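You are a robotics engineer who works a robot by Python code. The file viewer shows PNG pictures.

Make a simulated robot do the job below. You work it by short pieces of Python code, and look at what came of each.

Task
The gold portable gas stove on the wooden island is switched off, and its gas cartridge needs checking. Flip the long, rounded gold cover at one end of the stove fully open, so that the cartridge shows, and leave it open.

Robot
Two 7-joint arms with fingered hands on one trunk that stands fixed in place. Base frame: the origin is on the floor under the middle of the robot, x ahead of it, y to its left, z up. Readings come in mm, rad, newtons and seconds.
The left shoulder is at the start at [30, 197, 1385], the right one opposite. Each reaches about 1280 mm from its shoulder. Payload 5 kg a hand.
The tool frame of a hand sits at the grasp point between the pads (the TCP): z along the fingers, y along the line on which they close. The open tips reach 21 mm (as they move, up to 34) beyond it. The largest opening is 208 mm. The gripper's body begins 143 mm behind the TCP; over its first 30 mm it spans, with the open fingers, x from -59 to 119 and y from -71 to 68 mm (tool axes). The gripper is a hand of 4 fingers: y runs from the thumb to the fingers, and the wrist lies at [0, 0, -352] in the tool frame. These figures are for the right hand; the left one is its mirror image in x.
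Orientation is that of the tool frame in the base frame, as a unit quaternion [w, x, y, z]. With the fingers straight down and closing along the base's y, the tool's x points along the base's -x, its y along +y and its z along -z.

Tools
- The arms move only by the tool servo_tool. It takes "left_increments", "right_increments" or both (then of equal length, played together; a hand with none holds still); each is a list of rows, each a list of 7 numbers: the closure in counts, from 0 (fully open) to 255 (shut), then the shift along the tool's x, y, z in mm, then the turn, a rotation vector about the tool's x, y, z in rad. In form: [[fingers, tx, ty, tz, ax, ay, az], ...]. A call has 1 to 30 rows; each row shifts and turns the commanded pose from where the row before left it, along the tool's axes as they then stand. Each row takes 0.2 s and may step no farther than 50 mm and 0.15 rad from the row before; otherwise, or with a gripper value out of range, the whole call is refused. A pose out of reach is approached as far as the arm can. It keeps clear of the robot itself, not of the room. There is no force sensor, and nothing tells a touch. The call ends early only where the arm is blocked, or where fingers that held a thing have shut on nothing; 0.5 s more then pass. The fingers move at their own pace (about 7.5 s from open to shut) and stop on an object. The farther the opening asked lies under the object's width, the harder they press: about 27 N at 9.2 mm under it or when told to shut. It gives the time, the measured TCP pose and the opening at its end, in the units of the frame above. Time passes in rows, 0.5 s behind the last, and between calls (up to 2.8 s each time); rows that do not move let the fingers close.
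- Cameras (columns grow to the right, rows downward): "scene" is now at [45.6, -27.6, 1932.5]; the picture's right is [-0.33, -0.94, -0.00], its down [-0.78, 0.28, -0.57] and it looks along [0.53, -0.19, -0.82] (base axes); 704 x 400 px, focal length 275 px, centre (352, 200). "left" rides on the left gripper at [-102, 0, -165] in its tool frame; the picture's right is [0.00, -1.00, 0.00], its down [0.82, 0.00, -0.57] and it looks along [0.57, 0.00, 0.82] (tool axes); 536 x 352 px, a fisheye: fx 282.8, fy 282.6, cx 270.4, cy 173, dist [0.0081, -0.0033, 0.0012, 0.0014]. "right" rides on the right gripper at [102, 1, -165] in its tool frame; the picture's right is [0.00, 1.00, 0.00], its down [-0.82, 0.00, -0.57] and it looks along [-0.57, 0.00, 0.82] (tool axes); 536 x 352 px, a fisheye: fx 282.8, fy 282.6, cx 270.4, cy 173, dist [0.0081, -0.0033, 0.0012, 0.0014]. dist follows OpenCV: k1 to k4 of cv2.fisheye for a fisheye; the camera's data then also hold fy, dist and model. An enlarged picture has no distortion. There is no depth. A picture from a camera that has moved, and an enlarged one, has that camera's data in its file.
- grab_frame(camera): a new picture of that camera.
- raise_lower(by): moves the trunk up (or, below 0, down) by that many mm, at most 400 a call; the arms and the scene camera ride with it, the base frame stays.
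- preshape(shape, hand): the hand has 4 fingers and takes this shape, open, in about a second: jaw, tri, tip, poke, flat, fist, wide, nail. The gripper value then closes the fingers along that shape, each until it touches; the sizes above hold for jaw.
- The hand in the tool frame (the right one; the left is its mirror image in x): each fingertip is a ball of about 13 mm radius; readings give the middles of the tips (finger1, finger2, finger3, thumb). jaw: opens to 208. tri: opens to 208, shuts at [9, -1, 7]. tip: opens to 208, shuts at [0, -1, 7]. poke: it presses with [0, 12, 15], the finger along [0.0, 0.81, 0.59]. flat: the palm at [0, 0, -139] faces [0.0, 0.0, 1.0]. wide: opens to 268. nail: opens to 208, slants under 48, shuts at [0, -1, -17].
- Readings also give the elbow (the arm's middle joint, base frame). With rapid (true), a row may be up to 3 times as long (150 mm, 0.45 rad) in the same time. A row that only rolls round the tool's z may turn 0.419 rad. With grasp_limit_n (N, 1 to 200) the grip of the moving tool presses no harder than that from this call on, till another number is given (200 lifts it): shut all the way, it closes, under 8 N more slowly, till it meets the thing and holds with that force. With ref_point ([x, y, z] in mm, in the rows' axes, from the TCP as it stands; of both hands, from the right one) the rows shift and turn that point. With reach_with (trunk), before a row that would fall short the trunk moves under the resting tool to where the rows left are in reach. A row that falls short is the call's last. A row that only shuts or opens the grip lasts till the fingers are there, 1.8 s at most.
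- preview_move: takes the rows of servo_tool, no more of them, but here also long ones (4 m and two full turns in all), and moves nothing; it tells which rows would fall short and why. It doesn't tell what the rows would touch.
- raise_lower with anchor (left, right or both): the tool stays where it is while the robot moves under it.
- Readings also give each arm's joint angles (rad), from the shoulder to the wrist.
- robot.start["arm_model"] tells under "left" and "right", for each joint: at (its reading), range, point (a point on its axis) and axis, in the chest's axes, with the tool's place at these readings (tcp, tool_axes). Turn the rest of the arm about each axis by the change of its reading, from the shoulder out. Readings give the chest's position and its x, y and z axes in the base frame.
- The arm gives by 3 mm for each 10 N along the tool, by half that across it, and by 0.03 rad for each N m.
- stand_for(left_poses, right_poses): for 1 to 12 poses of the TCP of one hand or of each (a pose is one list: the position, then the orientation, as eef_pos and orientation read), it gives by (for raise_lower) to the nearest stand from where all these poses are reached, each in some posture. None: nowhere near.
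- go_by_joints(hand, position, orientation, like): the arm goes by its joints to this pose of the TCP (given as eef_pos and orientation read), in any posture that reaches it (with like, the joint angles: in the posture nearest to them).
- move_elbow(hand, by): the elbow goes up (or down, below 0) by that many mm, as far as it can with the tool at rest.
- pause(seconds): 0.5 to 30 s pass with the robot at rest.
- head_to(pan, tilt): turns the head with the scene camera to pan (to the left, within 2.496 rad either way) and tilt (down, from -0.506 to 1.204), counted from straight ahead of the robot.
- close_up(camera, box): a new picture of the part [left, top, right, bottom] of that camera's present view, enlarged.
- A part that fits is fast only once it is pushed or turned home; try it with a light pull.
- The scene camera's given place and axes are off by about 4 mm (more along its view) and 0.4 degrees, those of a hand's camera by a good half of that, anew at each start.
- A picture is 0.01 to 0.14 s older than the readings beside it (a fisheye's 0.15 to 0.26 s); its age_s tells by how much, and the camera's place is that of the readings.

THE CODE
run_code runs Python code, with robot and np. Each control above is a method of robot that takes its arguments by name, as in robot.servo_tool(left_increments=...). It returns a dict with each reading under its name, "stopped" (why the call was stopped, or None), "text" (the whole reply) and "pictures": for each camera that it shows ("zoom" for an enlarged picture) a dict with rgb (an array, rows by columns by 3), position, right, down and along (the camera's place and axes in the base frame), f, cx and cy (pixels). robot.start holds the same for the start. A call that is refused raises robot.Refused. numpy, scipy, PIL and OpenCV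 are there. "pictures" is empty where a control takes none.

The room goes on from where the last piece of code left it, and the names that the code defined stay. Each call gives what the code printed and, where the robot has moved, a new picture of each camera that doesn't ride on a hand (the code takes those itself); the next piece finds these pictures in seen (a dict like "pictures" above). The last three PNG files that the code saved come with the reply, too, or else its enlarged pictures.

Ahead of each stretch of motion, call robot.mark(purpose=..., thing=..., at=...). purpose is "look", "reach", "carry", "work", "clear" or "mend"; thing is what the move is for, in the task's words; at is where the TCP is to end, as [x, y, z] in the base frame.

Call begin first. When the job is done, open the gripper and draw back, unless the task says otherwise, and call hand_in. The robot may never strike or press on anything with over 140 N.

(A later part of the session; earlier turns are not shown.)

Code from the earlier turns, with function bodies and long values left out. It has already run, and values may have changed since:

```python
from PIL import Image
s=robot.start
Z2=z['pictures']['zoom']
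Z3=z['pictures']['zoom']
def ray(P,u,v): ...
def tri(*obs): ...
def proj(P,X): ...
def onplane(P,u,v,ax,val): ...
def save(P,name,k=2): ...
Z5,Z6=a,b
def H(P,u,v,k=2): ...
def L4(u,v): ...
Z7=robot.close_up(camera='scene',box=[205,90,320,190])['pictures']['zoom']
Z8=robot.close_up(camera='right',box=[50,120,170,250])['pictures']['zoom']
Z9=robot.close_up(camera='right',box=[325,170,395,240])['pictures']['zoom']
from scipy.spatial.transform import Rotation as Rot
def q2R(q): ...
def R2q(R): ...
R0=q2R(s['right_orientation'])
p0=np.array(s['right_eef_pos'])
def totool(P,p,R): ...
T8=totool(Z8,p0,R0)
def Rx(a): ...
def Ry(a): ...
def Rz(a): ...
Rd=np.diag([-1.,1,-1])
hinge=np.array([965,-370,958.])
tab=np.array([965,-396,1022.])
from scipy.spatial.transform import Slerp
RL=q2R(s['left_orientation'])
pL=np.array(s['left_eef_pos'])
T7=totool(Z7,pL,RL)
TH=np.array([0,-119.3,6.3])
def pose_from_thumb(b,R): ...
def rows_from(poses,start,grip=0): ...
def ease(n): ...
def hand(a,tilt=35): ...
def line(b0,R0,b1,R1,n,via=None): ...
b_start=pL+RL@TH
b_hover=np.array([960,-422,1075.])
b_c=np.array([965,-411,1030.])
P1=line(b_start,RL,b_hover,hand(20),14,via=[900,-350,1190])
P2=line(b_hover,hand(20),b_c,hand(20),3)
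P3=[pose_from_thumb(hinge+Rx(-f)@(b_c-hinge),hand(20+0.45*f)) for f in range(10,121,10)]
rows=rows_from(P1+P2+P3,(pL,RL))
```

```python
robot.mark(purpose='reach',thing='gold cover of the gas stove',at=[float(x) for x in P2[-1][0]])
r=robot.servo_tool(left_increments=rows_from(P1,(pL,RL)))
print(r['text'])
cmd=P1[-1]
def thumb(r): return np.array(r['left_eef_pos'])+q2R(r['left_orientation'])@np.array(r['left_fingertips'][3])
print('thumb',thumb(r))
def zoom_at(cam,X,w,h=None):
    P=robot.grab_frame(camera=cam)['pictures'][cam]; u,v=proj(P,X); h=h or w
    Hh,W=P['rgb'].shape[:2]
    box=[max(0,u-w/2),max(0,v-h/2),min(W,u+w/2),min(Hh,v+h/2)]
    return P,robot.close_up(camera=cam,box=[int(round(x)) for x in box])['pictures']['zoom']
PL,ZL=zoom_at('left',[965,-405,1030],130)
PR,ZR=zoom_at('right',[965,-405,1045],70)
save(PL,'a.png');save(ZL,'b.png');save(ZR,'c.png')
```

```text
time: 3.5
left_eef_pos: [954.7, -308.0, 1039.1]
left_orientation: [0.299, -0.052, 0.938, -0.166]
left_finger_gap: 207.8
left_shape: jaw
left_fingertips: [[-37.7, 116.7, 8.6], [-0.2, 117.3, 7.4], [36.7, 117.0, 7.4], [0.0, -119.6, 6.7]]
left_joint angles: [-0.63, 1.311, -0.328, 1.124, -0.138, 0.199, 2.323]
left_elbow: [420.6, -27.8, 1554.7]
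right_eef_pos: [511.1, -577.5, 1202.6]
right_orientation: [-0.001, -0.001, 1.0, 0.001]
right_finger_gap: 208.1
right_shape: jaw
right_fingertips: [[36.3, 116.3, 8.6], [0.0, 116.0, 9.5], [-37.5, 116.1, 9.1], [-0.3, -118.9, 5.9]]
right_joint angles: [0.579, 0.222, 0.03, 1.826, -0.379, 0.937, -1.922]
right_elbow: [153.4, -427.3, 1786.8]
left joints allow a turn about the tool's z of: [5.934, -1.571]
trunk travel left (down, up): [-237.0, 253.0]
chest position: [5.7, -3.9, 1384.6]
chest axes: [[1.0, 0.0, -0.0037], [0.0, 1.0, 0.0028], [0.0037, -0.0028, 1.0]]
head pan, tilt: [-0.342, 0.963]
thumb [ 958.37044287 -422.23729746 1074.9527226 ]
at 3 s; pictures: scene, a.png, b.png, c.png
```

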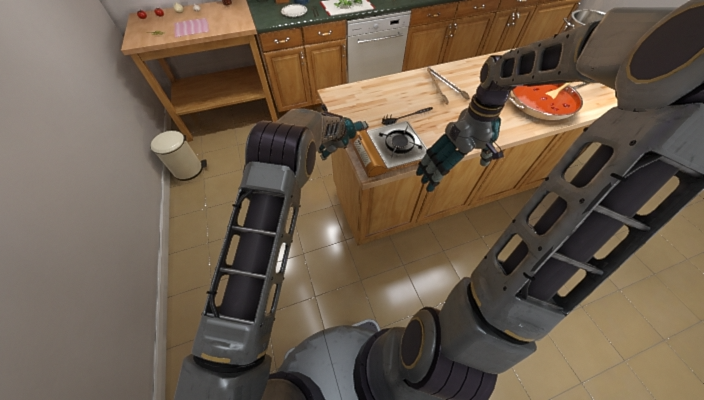

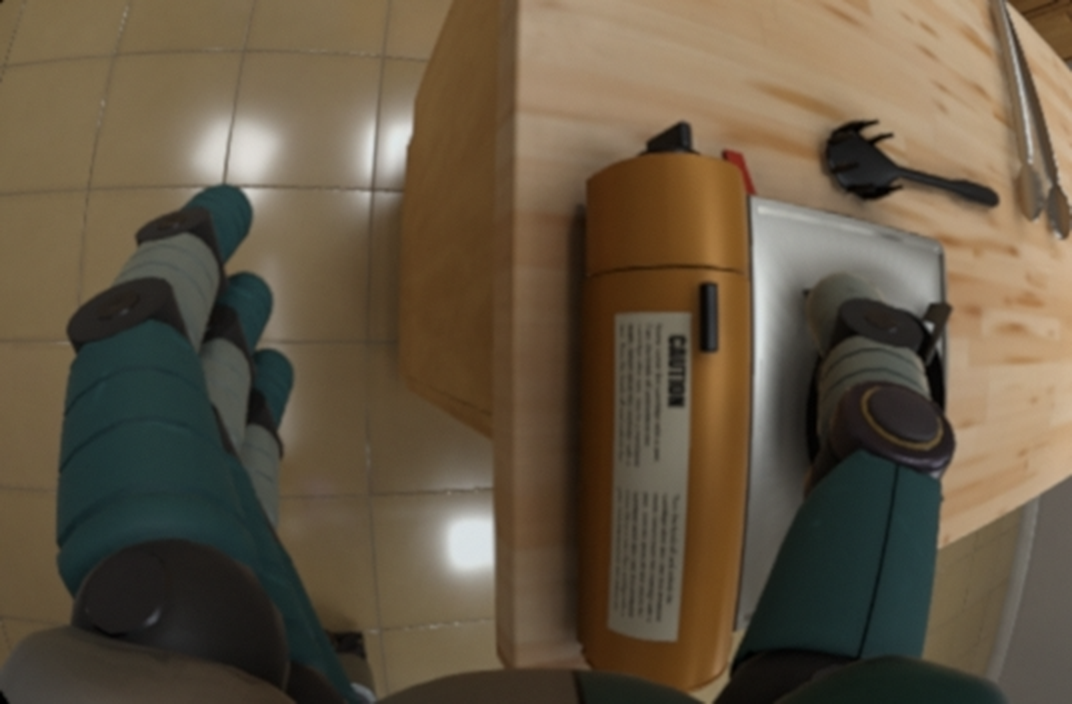

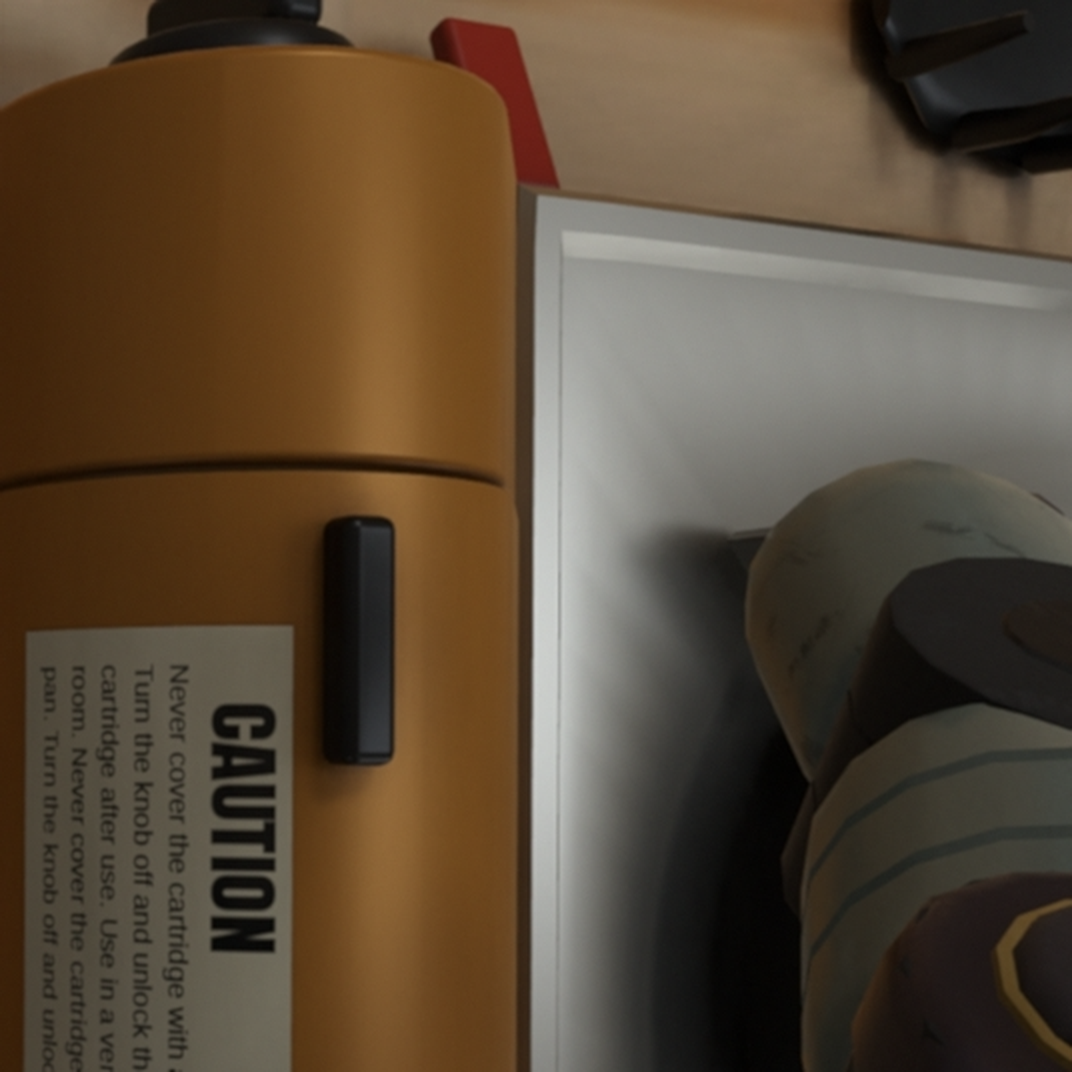

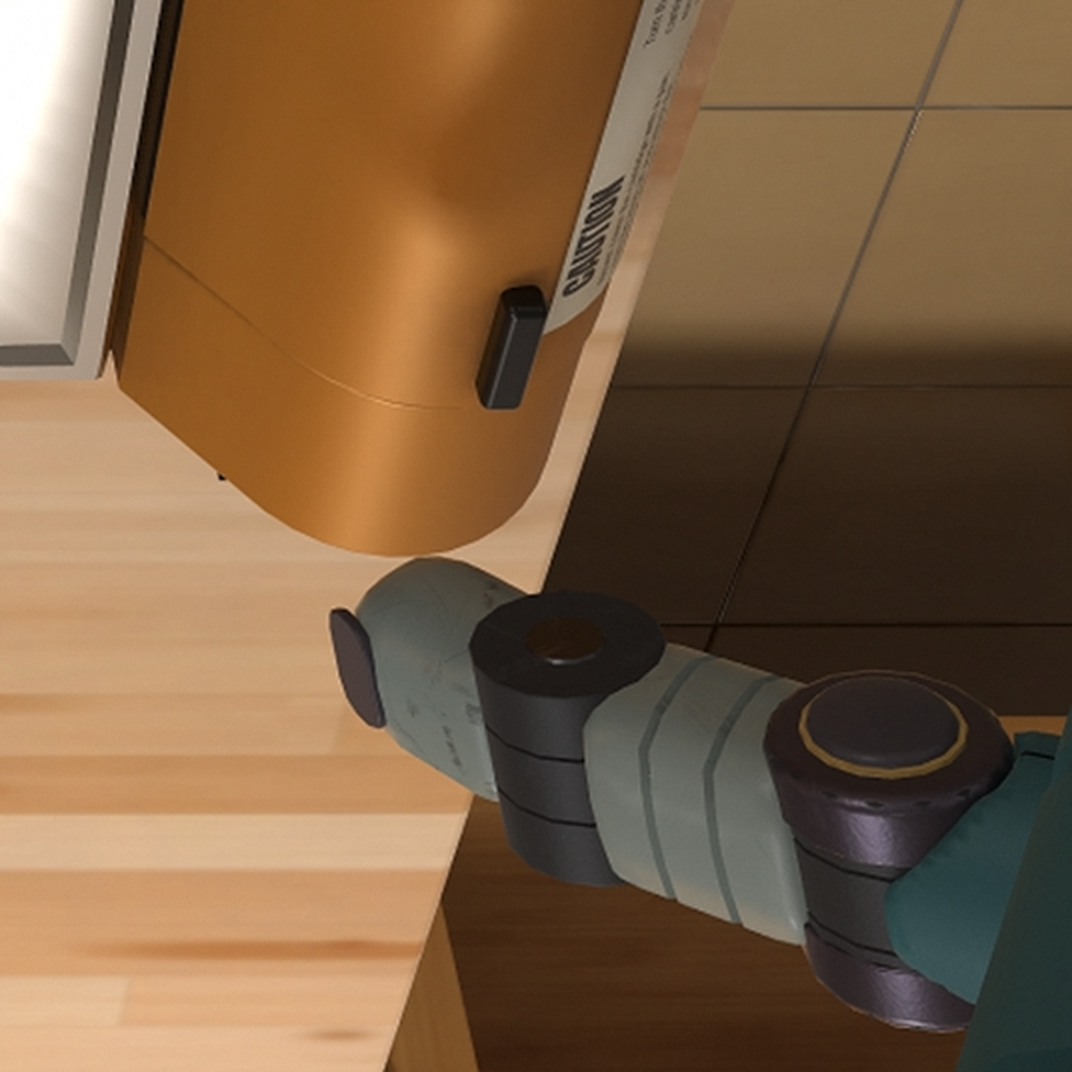

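```python
tb=thumb(r)
print('thumb proj R',proj(ZR,tb)*2,'rad',13*ZR['f']*2/((tb-ZR['position'])@ZR['along']))
print('thumb proj L',proj(ZL,tb)*2,'rad',13*ZL['f']*2/((tb-ZL['position'])@ZL['along']))
print('tab near',tri(H(ZL,376,756),H(ZR,527,314)),'far',tri(H(ZL,376,521),H(ZR,502,407)))
print('label far top',tri(H(ZL,293,626),H(ZR,545,334)))
print('tray corner',tri(H(ZL,538,196),H(ZR,101,377)))
PS,ZS=zoom_at('scene',[965,-405,1045],50,36)
from PIL import ImageDraw
def ball_outline(P,c,rad=13):
    d=c-P['position'];D=np.linalg.norm(d);d/=D
    a=np.cross(d,[0,0,1.]);a/=np.linalg.norm(a);b=np.cross(d,a)
    rr=rad*np.sqrt(1-(rad/D)**2);cc=c-d*rad*rad/D
    return [proj(P,cc+rr*(np.cos(t)*a+np.sin(t)*b)) for t in np.linspace(0,2*np.pi,48)]
def over(P,name,balls=(),pts=(),lines=(),k=2):
    h,w=P['rgb'].shape[:2]
    im=Image.fromarray(P['rgb']).resize((w*k,h*k),Image.LANCZOS);d=ImageDraw.Draw(im)
    for c in balls: d.line([tuple(x*k) for x in ball_outline(P,np.array(c,float))],fill=(255,0,0),width=1)
    for X in pts:
        u,v=proj(P,X)*k;d.ellipse([u-3,v-3,u+3,v+3],outline=(0,255,0))
    for l in lines: d.line([tuple(proj(P,X)*k) for X in l],fill=(0,255,255),width=1)
    im.save(name)
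over(ZL,'a.png',[tb]);over(ZR,'b.png',[tb]);over(ZS,'c.png',[tb])
```

```text
thumb proj R [443.42348073 629.51512897] rad 74.74509846773903
thumb proj L [904.11547661 589.74741877] rad 126.38463811989888
tab near (array([ 941.8, -396.9, 1024.4]), [1.0, 1.0]) far (array([ 970.7, -396.7, 1024.9]), [1.2, 1.2])
label far top (array([ 958. , -389.2, 1018.3]), [1.0, 1.0])
tray corner (array([1028.9, -460.6,  982.1]), [1.3, 1.3])
at 3 s; pictures: a.png, b.png, c.png
```

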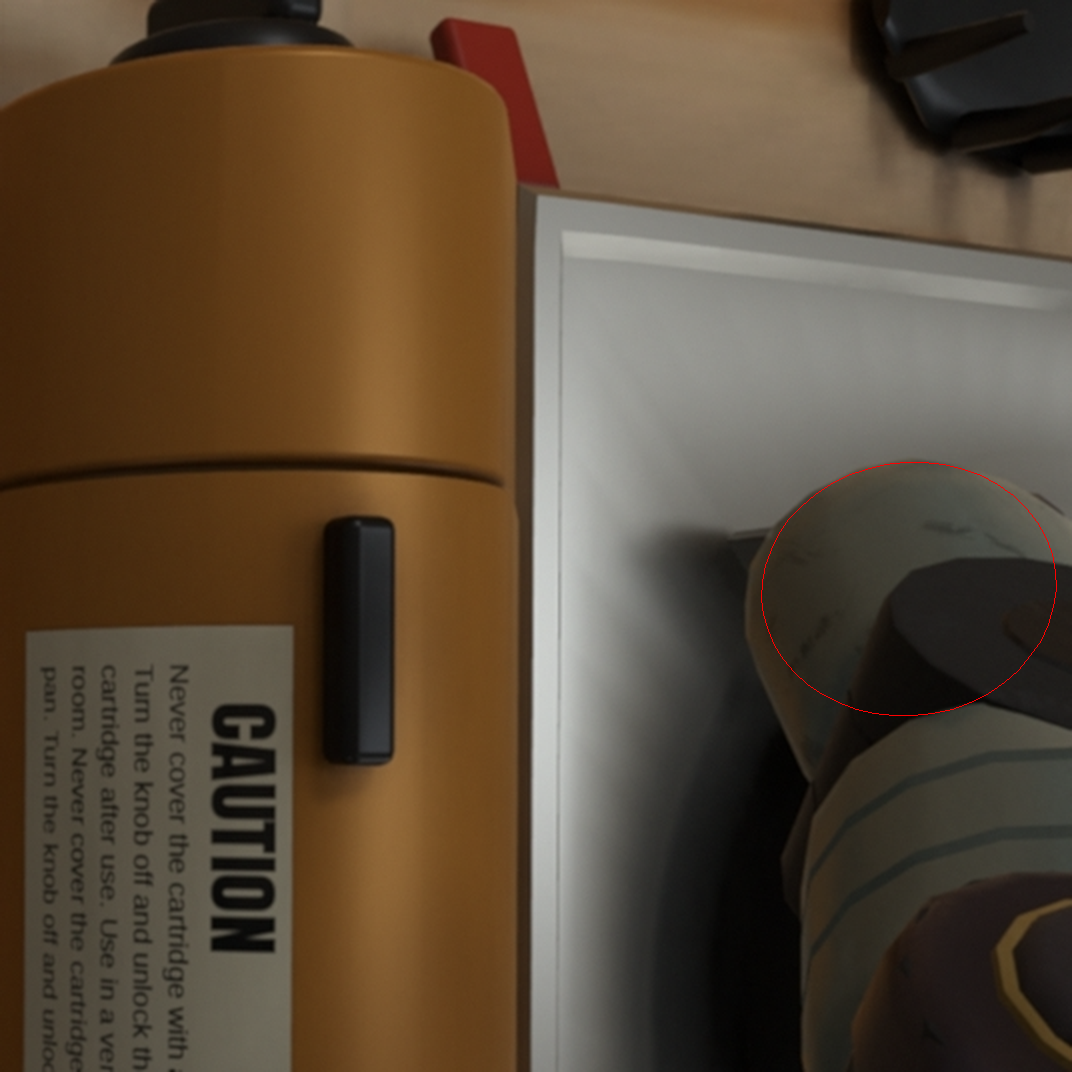

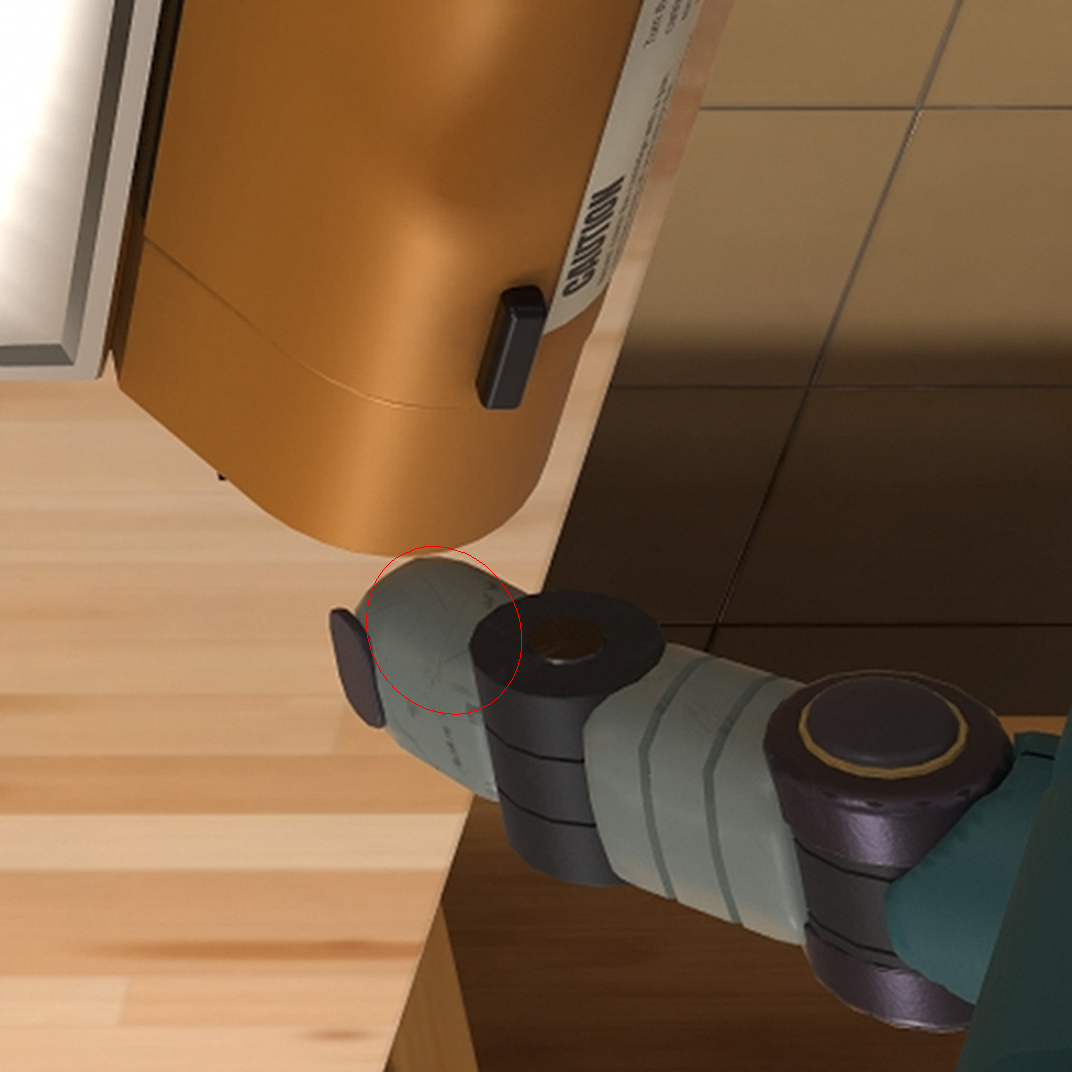

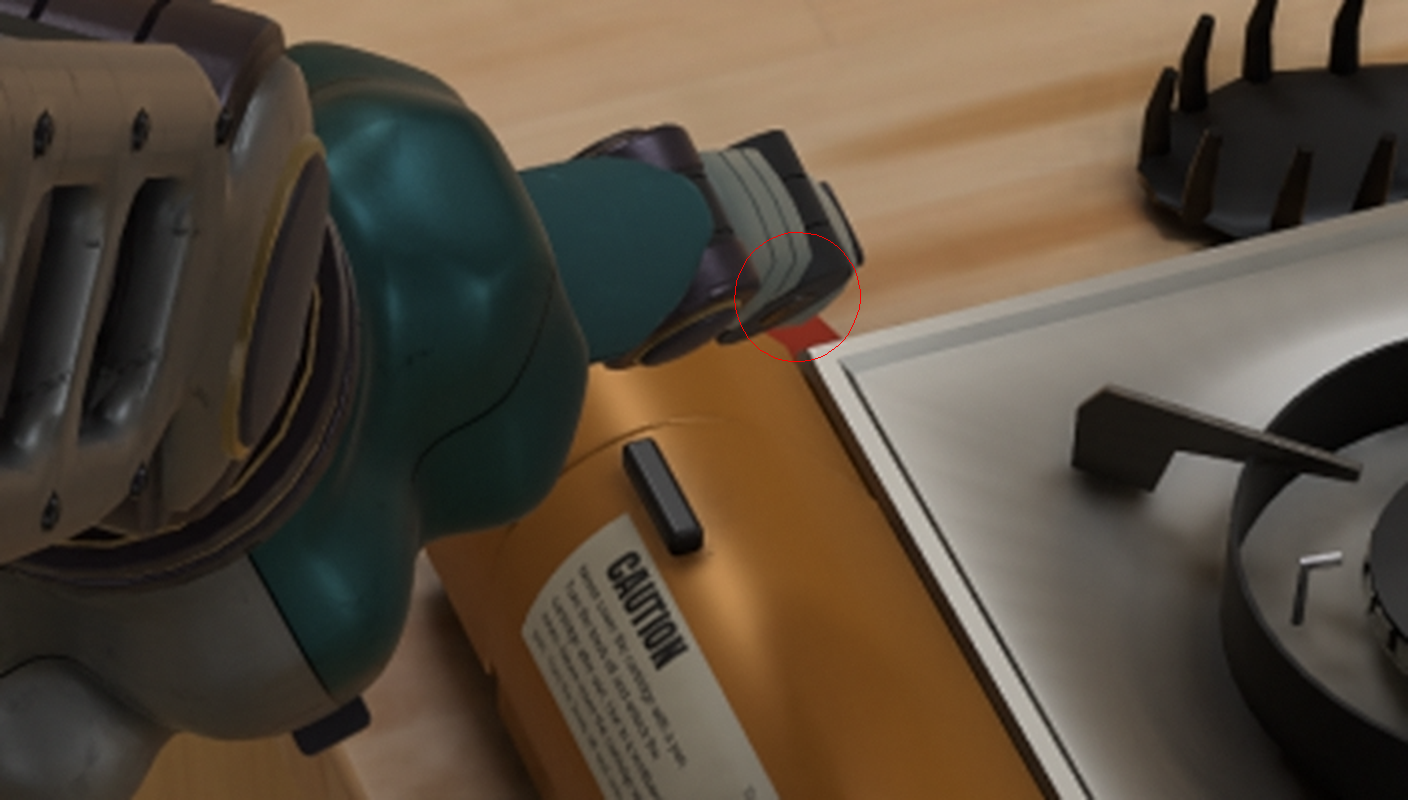

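```python
from scipy.optimize import least_squares
S_,R_,L_=0,1,2
obs={
'rivet':[(S_,H(Z2,702,693)),(R_,H(Z3,659,132)),(R_,H(Z9,718,480))],
'tabn':[(S_,H(Z5,686,485)),(R_,H(Z6,463,483)),(L_,H(ZL,376,756)),(R_,H(ZR,527,314)),(S_,H(ZS,686,529))],
'tabf':[(S_,H(Z5,619,361)),(R_,H(Z6,433,602)),(L_,H(ZL,376,523)),(R_,H(ZR,502,407)),(S_,H(ZS,641,441))],
'lnt':[(S_,H(Z2,718,510)),(R_,H(Z3,628,388)),(L_,L4(572,489)),(R_,H(Z9,661,954)),(L_,H(PL,677,641))],
'lft':[(S_,H(Z5,599,464)),(L_,H(ZL,293,626)),(S_,H(ZS,626,513))],
'lnb':[(S_,H(Z2,655,574)),(L_,L4(415,479)),(L_,H(PL,608,627))],
'lfb':[(S_,H(Z2,507,287)),(L_,L4(822,11)),(L_,H(ZL,26,632)),(S_,H(ZS,521,631))],
'trn':[(S_,H(Z2,923,597)),(R_,H(Z3,334,197))],
'trf':[(S_,H(Z5,862,229)),(R_,H(Z3,238,781)),(L_,H(ZL,538,196)),(R_,H(ZR,101,377)),(S_,H(ZS,807,349))],
'thumb':[(R_,H(ZR,437,641)),(L_,H(ZL,901,590)),(S_,H(ZS,788,255))],
'icorner':[(R_,H(Z9,993,270)),(L_,L4(125,573))],
}
names=list(obs);X0=np.array([tri(*[o for c,o in obs[n]])[0] for n in names])
def corr(P,c):
    Q=dict(P);M=np.stack([P['right'],P['down'],P['along']],1)
    Q['position']=P['position']+M@c[3:];M=M@Rot.from_rotvec(c[:3]).as_matrix()
    Q['right'],Q['down'],Q['along']=M.T;return Q
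def res(x):
    C=x[:18].reshape(3,6);X=dict(zip(names,x[18:].reshape(-1,3)));out=[]
    for n in names:
        for c,(P,u,v) in obs[n]:
            o,d=ray(corr(P,C[c]),u,v);sg=0.6
            if n in('thumb','icorner') or P is PL: sg=1.0
            if n=='thumb' and c==S_: sg=2
            out+=list(np.cross(X[n]-o,d)/sg)
    for c,k in zip(C,(1,.6,.6)): out+=list(c[:3]/(0.005*k))+list(c[3:]/(3*k))
    out+=list((X['thumb']-tb)/0.5)
    for a,b in(('lnt','lft'),('lnb','lfb'),('trn','trf'),('tabn','tabf')): out.append((X[a][2]-X[b][2])/0.4)
    return np.array(out)
f=least_squares(res,np.r_[np.zeros(18),X0.ravel()],x_scale=np.r_[np.tile([.001]*3+[1]*3,3),np.ones(X0.size)])
C=f.x[:18].reshape(3,6);X=dict(zip(names,f.x[18:].reshape(-1,3)))
print(f.cost,np.degrees(C[:,:3]).round(2),C[:,3:].round(1))
for n in names:print(n,X[n].round(1))
Z9c=corr(Z9,C[1])
xe=X['trn'][0]
for uv in [(145,611),(250,678),(370,755),(450,789),(520,805),(600,811),(680,801),(740,779),(780,750),(802,718)]:
    print(onplane(*H(Z9c,*uv),0,xe))
ZLc=corr(ZL,C[2]);ZRc=corr(ZR,C[1]);Z6c=corr(Z6,C[1])
xs=onplane(*H(ZLc,330,470),2,1018);print('seam',xs)
for uv in [(2,402),(100,480),(200,560),(260,590),(320,602),(380,604)]: print(onplane(*H(Z6c,*uv),0,xs[0]))
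print('tab section',[onplane(*H(Z6c,*uv),0,X['tabn'][0]-1) for uv in [(431,457),(441,482),(487,484),(477,451)]])
```

```text
16.045808590245894 [[-0.32  0.23 -0.2 ]
 [ 0.1   0.02  0.04]
 [-0.09 -0.06  0.11]] [[-0.5  0.3  1.4]
 [ 0.9 -1.   1.2]
 [-0.6 -0.2 -1.9]]
rivet [ 761.6 -371.8  961.6]
tabn [ 941.1 -396.6 1023.1]
tabf [ 969.9 -396.7 1023.2]
lnt [ 799.6 -389.  1015.6]
lft [ 957.4 -389.2 1015.7]
lnb [ 800.3 -366.3  987.8]
lfb [ 958.  -365.9  987.9]
trn [ 765.2 -460.2  980.1]
trf [1028.7 -460.4  980.2]
thumb [ 958.3 -422.4 1074.8]
icorner [ 741.8 -330.6  940.3]
[ 765.2 -457.   983.9]
[ 765.2 -445.5  997.1]
[ 765.2 -432.8 1011.6]
[ 765.2 -423.9 1017.9]
[ 765.2 -415.6 1020.8]
[ 765.2 -405.6 1021.9]
[ 765.2 -394.7 1020.2]
[ 765.2 -385.7 1016.4]
[ 765.2 -378.7 1011.2]
[ 765.2 -373.9 1005.3]
seam [ 977.  -393.6 1018. ]
[ 977.  -454.4  984.8]
[ 977.  -441.3  998.6]
[ 977.  -428.4 1012.2]
[ 977.  -420.3 1017.3]
[ 977.  -411.6 1019.3]
[ 977.  -402.5 1019.7]
tab section [array([ 940.1, -400.8, 1019. ]), array([ 940.1, -400.3, 1023.1]), array([ 940.1, -393.7, 1023.5]), array([ 940.1, -393.7, 1018.1])]
at 3 s; pictures: none, as the robot has not moved
```

```python
hinge=np.array([957,-371.8,961.6])
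def arc(phi,rho):
    t=np.radians(-28+phi); return hinge+np.array([0,rho*np.sin(t),rho*np.cos(t)])
def rho_of(phi): return 76+3*max(0,phi-20)/80
def swing(phi): return pose_from_thumb(arc(phi,rho_of(phi)),hand(20+0.48*phi))
PA=[pose_from_thumb(b,hand(20)) for b in [(959,-420,1061),(958,-417.5,1047),(957,-415,1038),(957,-412.5,1033),(957,-409.5,1030.3)]]
PB=[swing(p) for p in (1,4,8,12,17,23,29,35)]
robot.mark(purpose='reach',thing='gold cover of the gas stove',at=[float(x) for x in PA[-1][0]])
r=robot.servo_tool(left_increments=rows_from(PA,cmd));cmd=PA[-1]
print(r['stopped'],'thumb',thumb(r),r['left_fingertips'][3])
if r['stopped'] is None:
    robot.mark(purpose='work',thing='gold cover of the gas stove',at=[float(x) for x in PB[-1][0]])
    r=robot.servo_tool(left_increments=rows_from(PB,cmd));cmd=PB[-1]
    print(r['text'])
def report(phi):
    t=thumb(r);d=t-hinge
    print('thumb',t.round(1),'cmd',(cmd[0]+cmd[1]@TH).round(1),'rho',np.hypot(d[1],d[2]).round(1),'phi',(np.degrees(np.arctan2(d[1],d[2]))+28).round(1))
report(35)
PL,ZL=zoom_at('left',thumb(r),130)
PR,ZR=zoom_at('right',[860,-390,1000],120)
save(PL,'a.png');save(ZR,'c.png')
```

```text
None thumb [ 954.23754403 -409.48185968 1035.23222437] [0.0, -119.6, 6.7]
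time: 7.6
left_eef_pos: [951.1, -261.1, 974.2]
left_orientation: [0.287, -0.095, 0.903, -0.304]
left_finger_gap: 207.7
left_shape: jaw
left_fingertips: [[-37.7, 116.7, 8.6], [-0.2, 117.3, 7.4], [36.7, 117.0, 7.4], [0.0, -118.7, 5.8]]
left_joint angles: [-0.227, 1.299, 0.084, 1.286, -0.248, -0.117, 2.142]
left_elbow: [488.2, 120.6, 1505.3]
right_eef_pos: [511.4, -577.2, 1202.5]
right_orientation: [-0.001, -0.001, 1.0, 0.001]
right_finger_gap: 208.1
right_shape: jaw
right_fingertips: [[36.3, 116.3, 8.6], [0.0, 116.0, 9.5], [-37.5, 116.1, 9.1], [-0.3, -118.9, 5.9]]
right_joint angles: [0.581, 0.223, 0.028, 1.824, -0.377, 0.937, -1.925]
right_elbow: [153.9, -428.8, 1791.6]
left joints allow a turn about the tool's z of: [6.283, -3.316]
trunk travel left (down, up): [-237.0, 253.0]
chest position: [6.2, -2.5, 1383.5]
chest axes: [[1.0, -0.0003, -0.004], [0.0004, 1.0, 0.0018], [0.004, -0.0018, 1.0]]
head pan, tilt: [-0.342, 0.963]
thumb [ 954.1 -358.6 1042.1] cmd [ 957.  -362.5 1037.6] rho 81.6 phi 37.3
at 8 s; pictures: scene, a.png, c.png
```

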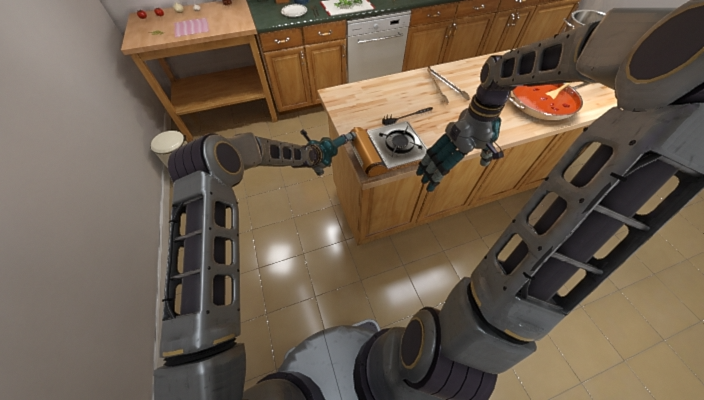

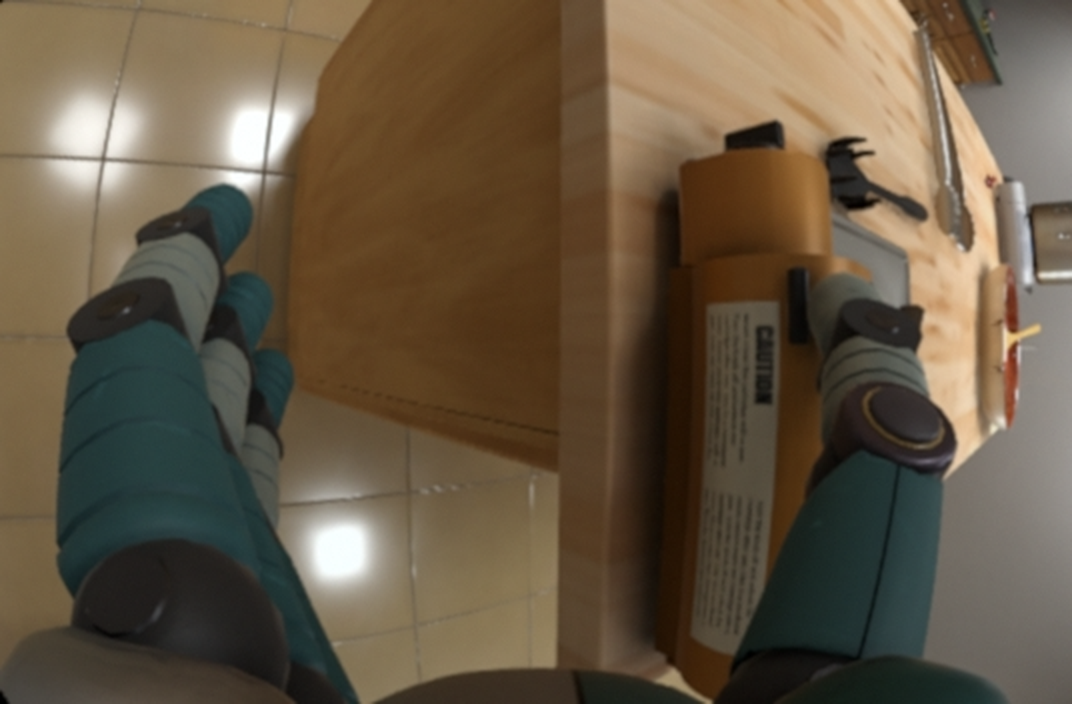

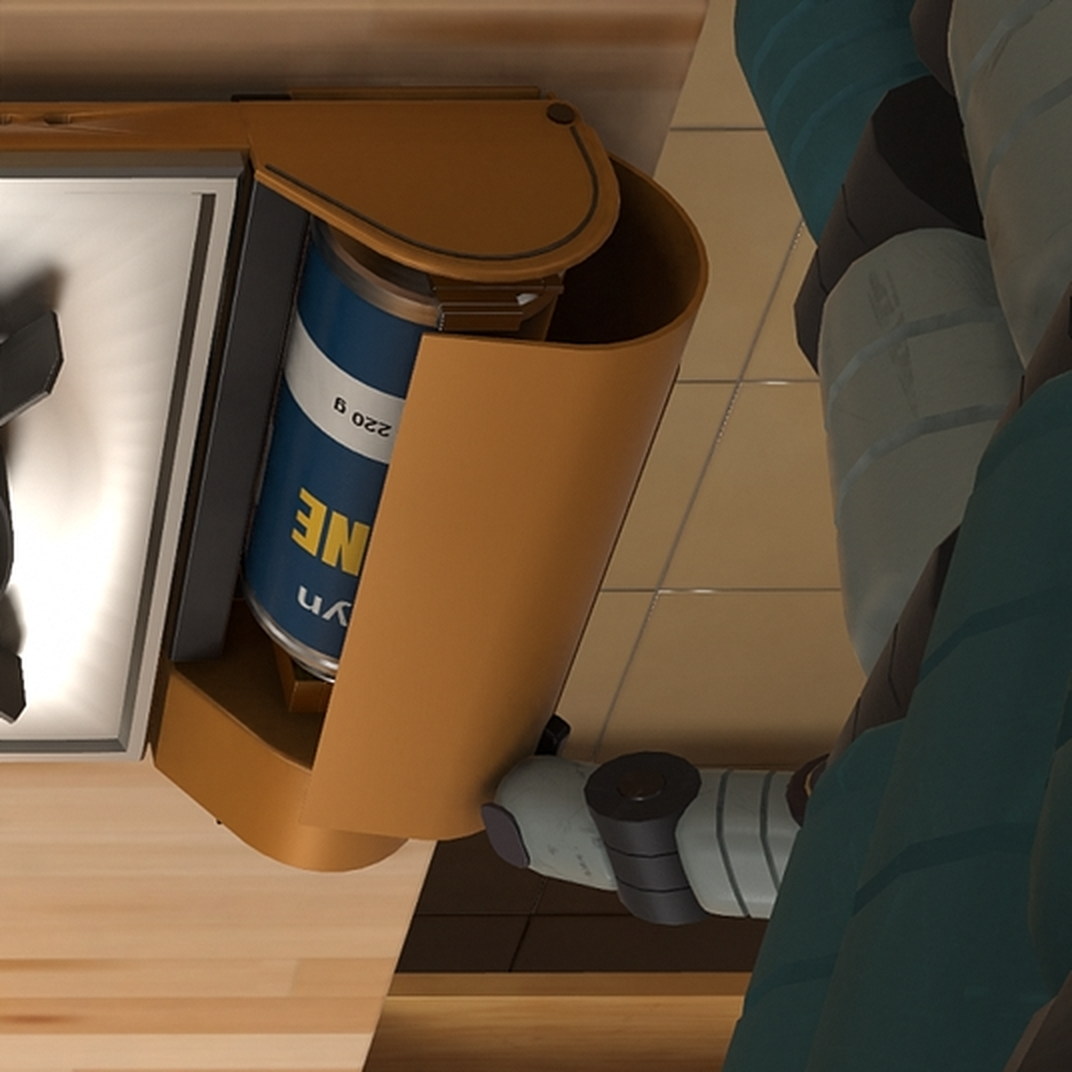

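```python
e0=onplane(*H(Z9c,145,611),0,767.5)
def cover_angle(P,u,v):
    e=onplane(*H(corr(P,C[1]),u,v),0,767.5);d=e-hinge;d0=e0-hinge
    return e,np.hypot(d[1],d[2]).round(1),np.hypot(d0[1],d0[2]).round(1),np.degrees(np.arctan2(d[1],d[2])-np.arctan2(d0[1],d0[2])).round(1)
print(cover_angle(ZR,424,334),'rivet',onplane(*H(corr(ZR,C[1]),561,113),2,961.6))
def rho_of(phi): return 76.56+2.5*min(1,(phi-35)/40)
PB=[swing(p) for p in (39,45,52,59,66,73,78)]
robot.mark(purpose='work',thing='gold cover of the gas stove',at=[float(x) for x in PB[-1][0]])
r=robot.servo_tool(left_increments=rows_from(PB,cmd));cmd=PB[-1]
print(r['stopped'],r['left_fingertips'][3],r['left_joint angles'])
report(78)
PL,ZL=zoom_at('left',thumb(r),130)
PR,ZR=zoom_at('right',[860,-380,1000],120)
save(PL,'a.png');save(ZR,'c.png')
```

```text
(array([ 767.5, -426.6, 1034. ]), np.float64(90.8), np.float64(86.8), np.float64(39.6)) rivet [ 761.4 -372.   961.6]
None [0.4, -118.2, 5.9] [0.321, 1.607, 0.728, 1.227, -0.764, -0.112, 2.063]
thumb [ 955.4 -306.3 1015. ] cmd [ 957.  -311.2 1012.4] rho 84.5 phi 78.8
at 10 s; pictures: scene, a.png, c.png
```

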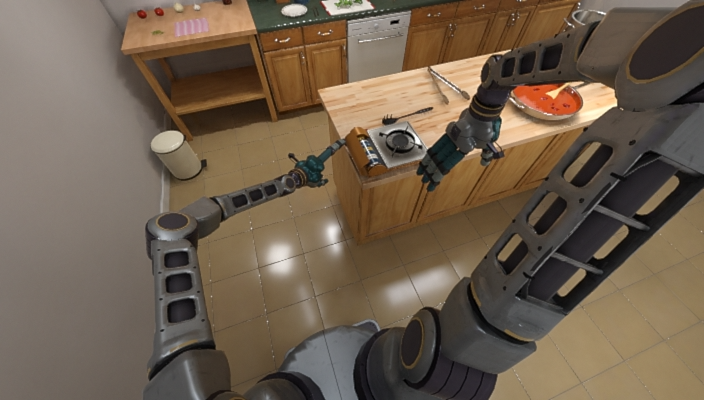

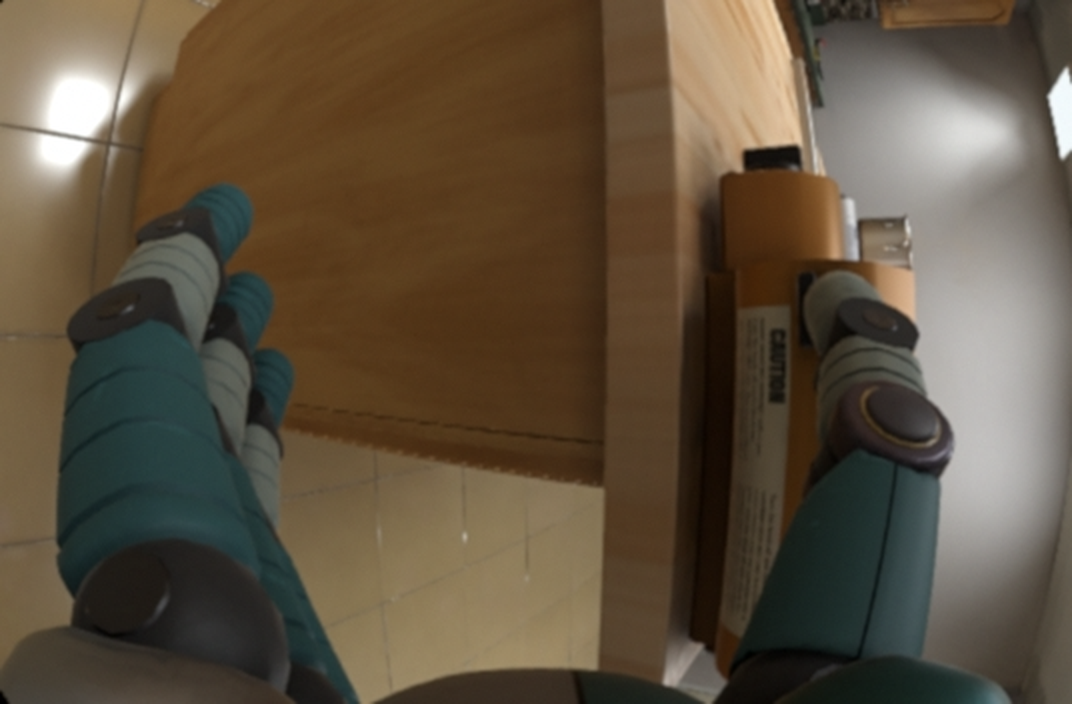

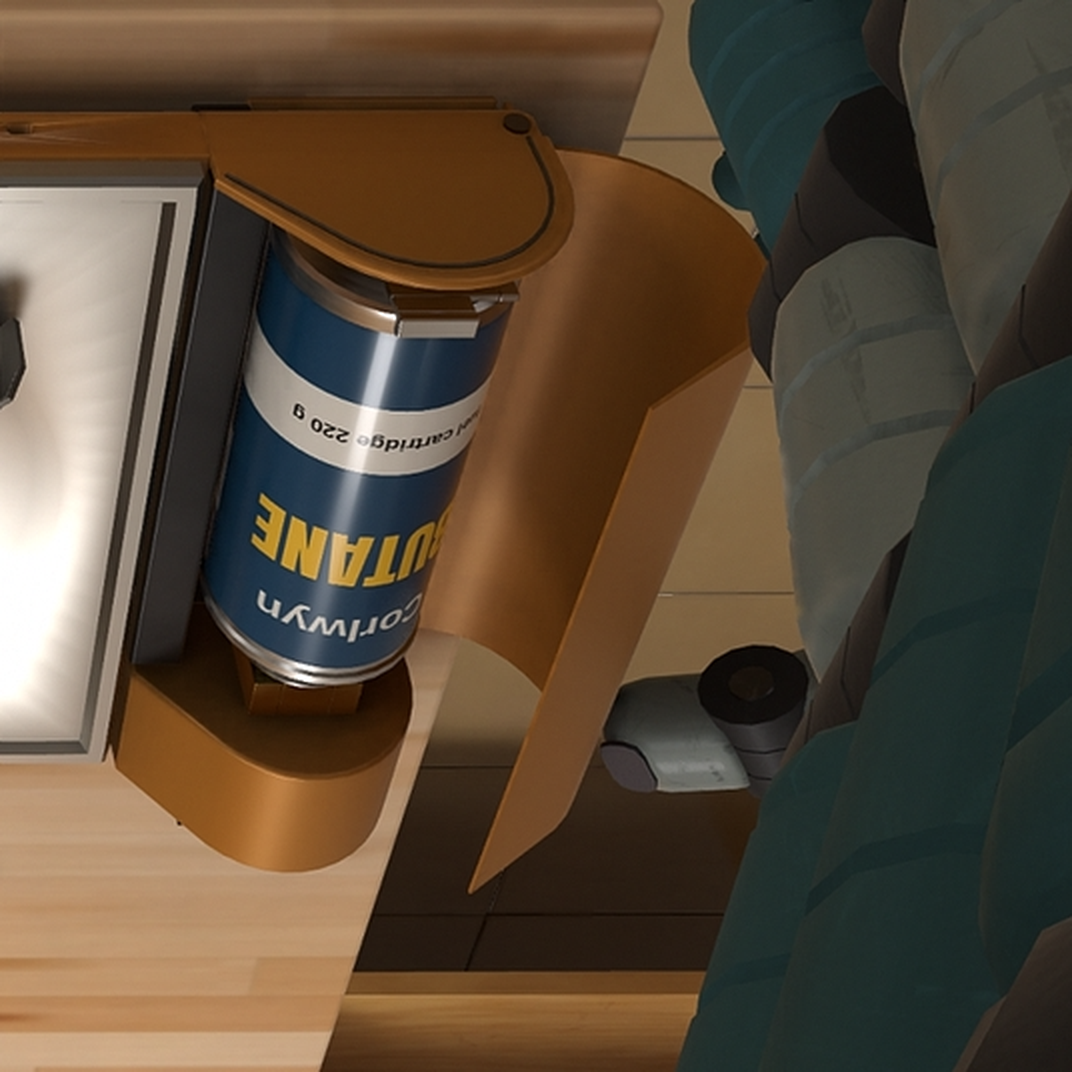

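```python
ca=cover_angle(ZR,650,408);print(ca,'rivet',onplane(*H(corr(ZR,C[1]),517,123),2,961.6))
E=np.array([e0[1:],[-426.6,1034.],ca[0][1:]])
A=np.c_[2*E,np.ones(3)];sol=np.linalg.solve(A,(E**2).sum(1));print('centre',sol[:2],np.sqrt(sol[2]+sol[:2]@sol[:2]))
print('far corner',onplane(*H(corr(ZR,C[1]),470,892),0,976))
PS,ZS=zoom_at('scene',[860,-370,990],70,55)
save(ZS,'a.png');save(ZL,'b.png')
print(robot.preview_move(left_increments=rows_from([swing(p) for p in range(83,125,5)],cmd))['text'], r['left_elbow'])
```

```text
(array([ 767.5, -370.2, 1055.2]), np.float64(93.6), np.float64(86.8), np.float64(77.7)) rivet [ 761.3 -372.4  961.6]
centre [-369.18098106  966.86638357] 88.33949394912584
far corner [ 976.  -370.3 1055.4]
every row is in reach
left fingertips at the last pose, as now bent (base frame): [[987.0, -228.0, 729.0], [957.0, -249.0, 725.0], [926.0, -270.0, 721.0], [955.0, -292.0, 956.0]] [491.8, 295.8, 1293.9]
at 10 s; pictures: scene, a.png, b.png
```

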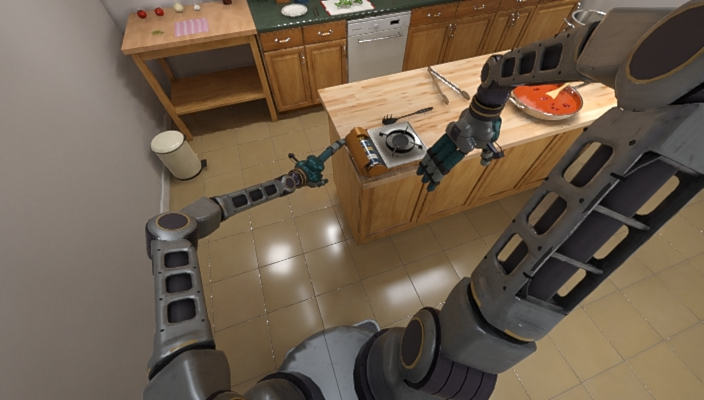

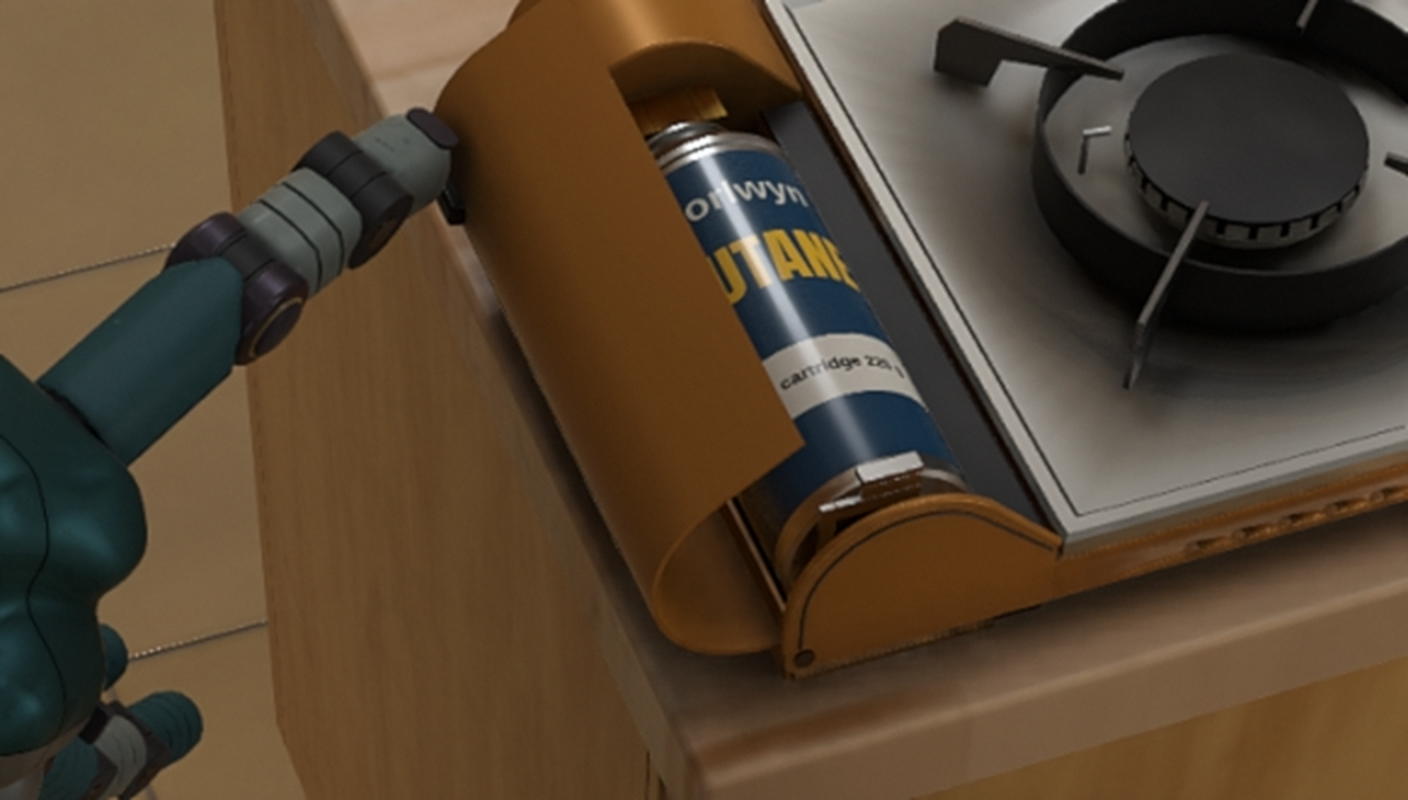

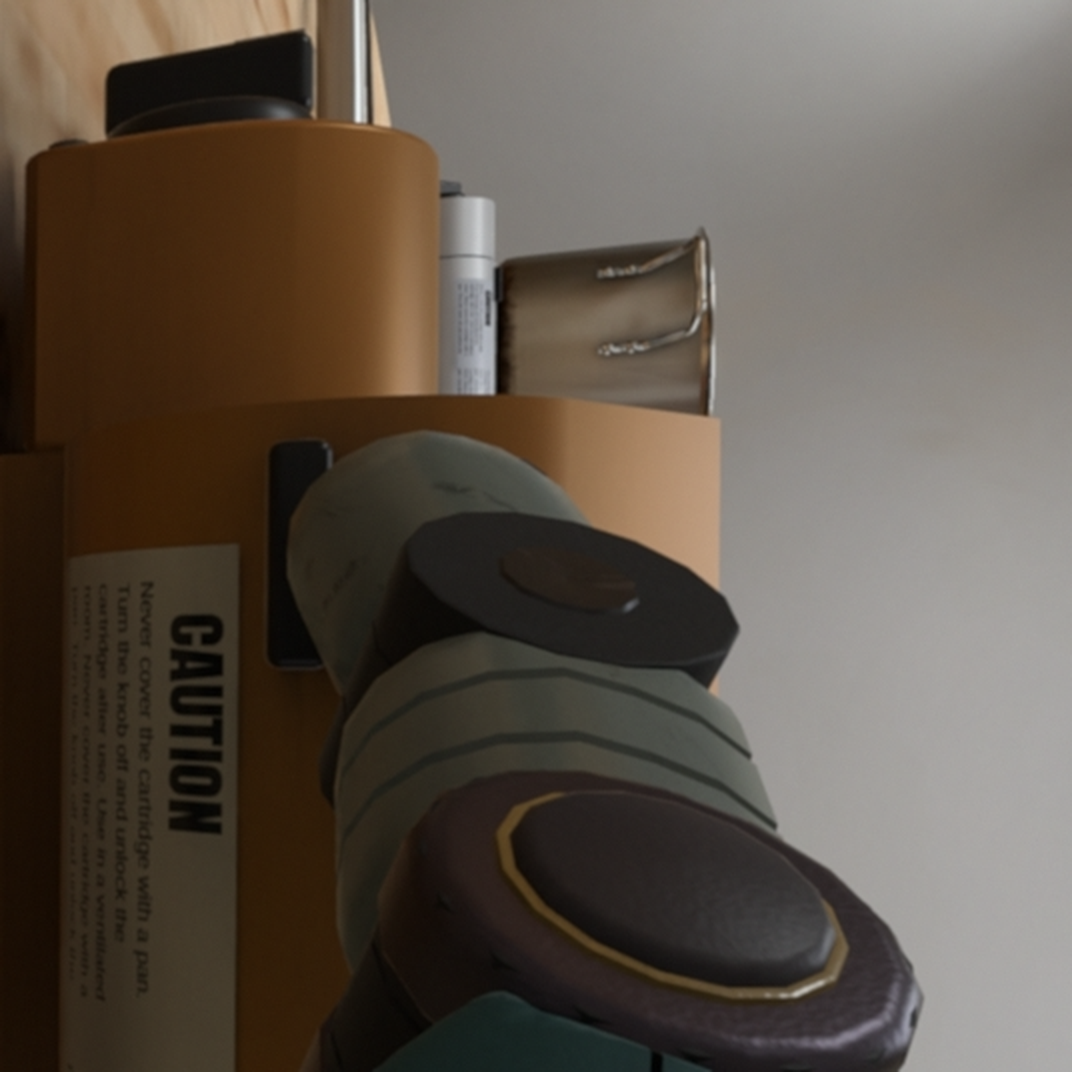

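```python
hinge=np.array([957,-369.0,966.6])
def arc(phi,rho):
    t=np.radians(-28.3+phi); return hinge+np.array([0,rho*np.sin(t),rho*np.cos(t)])
def swing(phi): return pose_from_thumb(arc(phi,73.7+1.3*min(1,(phi-80)/15)),hand(57.44+0.45*(phi-80)))
print(cover_angle(ZR,650,408))
PB=[swing(p) for p in (83,88,93,97,100)]
robot.mark(purpose='work',thing='gold cover of the gas stove',at=[float(x) for x in PB[-1][0]])
r=robot.servo_tool(left_increments=rows_from(PB,cmd));cmd=PB[-1]
print(r['stopped'],r['left_fingertips'][3],r['left_joint angles'])
report(100)
PL,ZL=zoom_at('left',thumb(r),130)
PR,ZR=zoom_at('right',[860,-380,1000],120)
PS,ZS=zoom_at('scene',[860,-370,990],70,55)
save(ZS,'a.png');save(PL,'b.png');save(ZR,'c.png')
```

```text
(array([ 767.5, -370.2, 1055.2]), np.float64(88.6), np.float64(88.6), np.float64(79.5))
None [0.4, -118.2, 5.9] [0.52, 1.951, 1.169, 1.101, -0.997, 0.115, 1.824]
thumb [ 954.4 -296.2  992.3] cmd [ 957.  -297.8  990.1] rho 77.2 phi 98.6
at 12 s; pictures: scene, a.png, b.png, c.png
```

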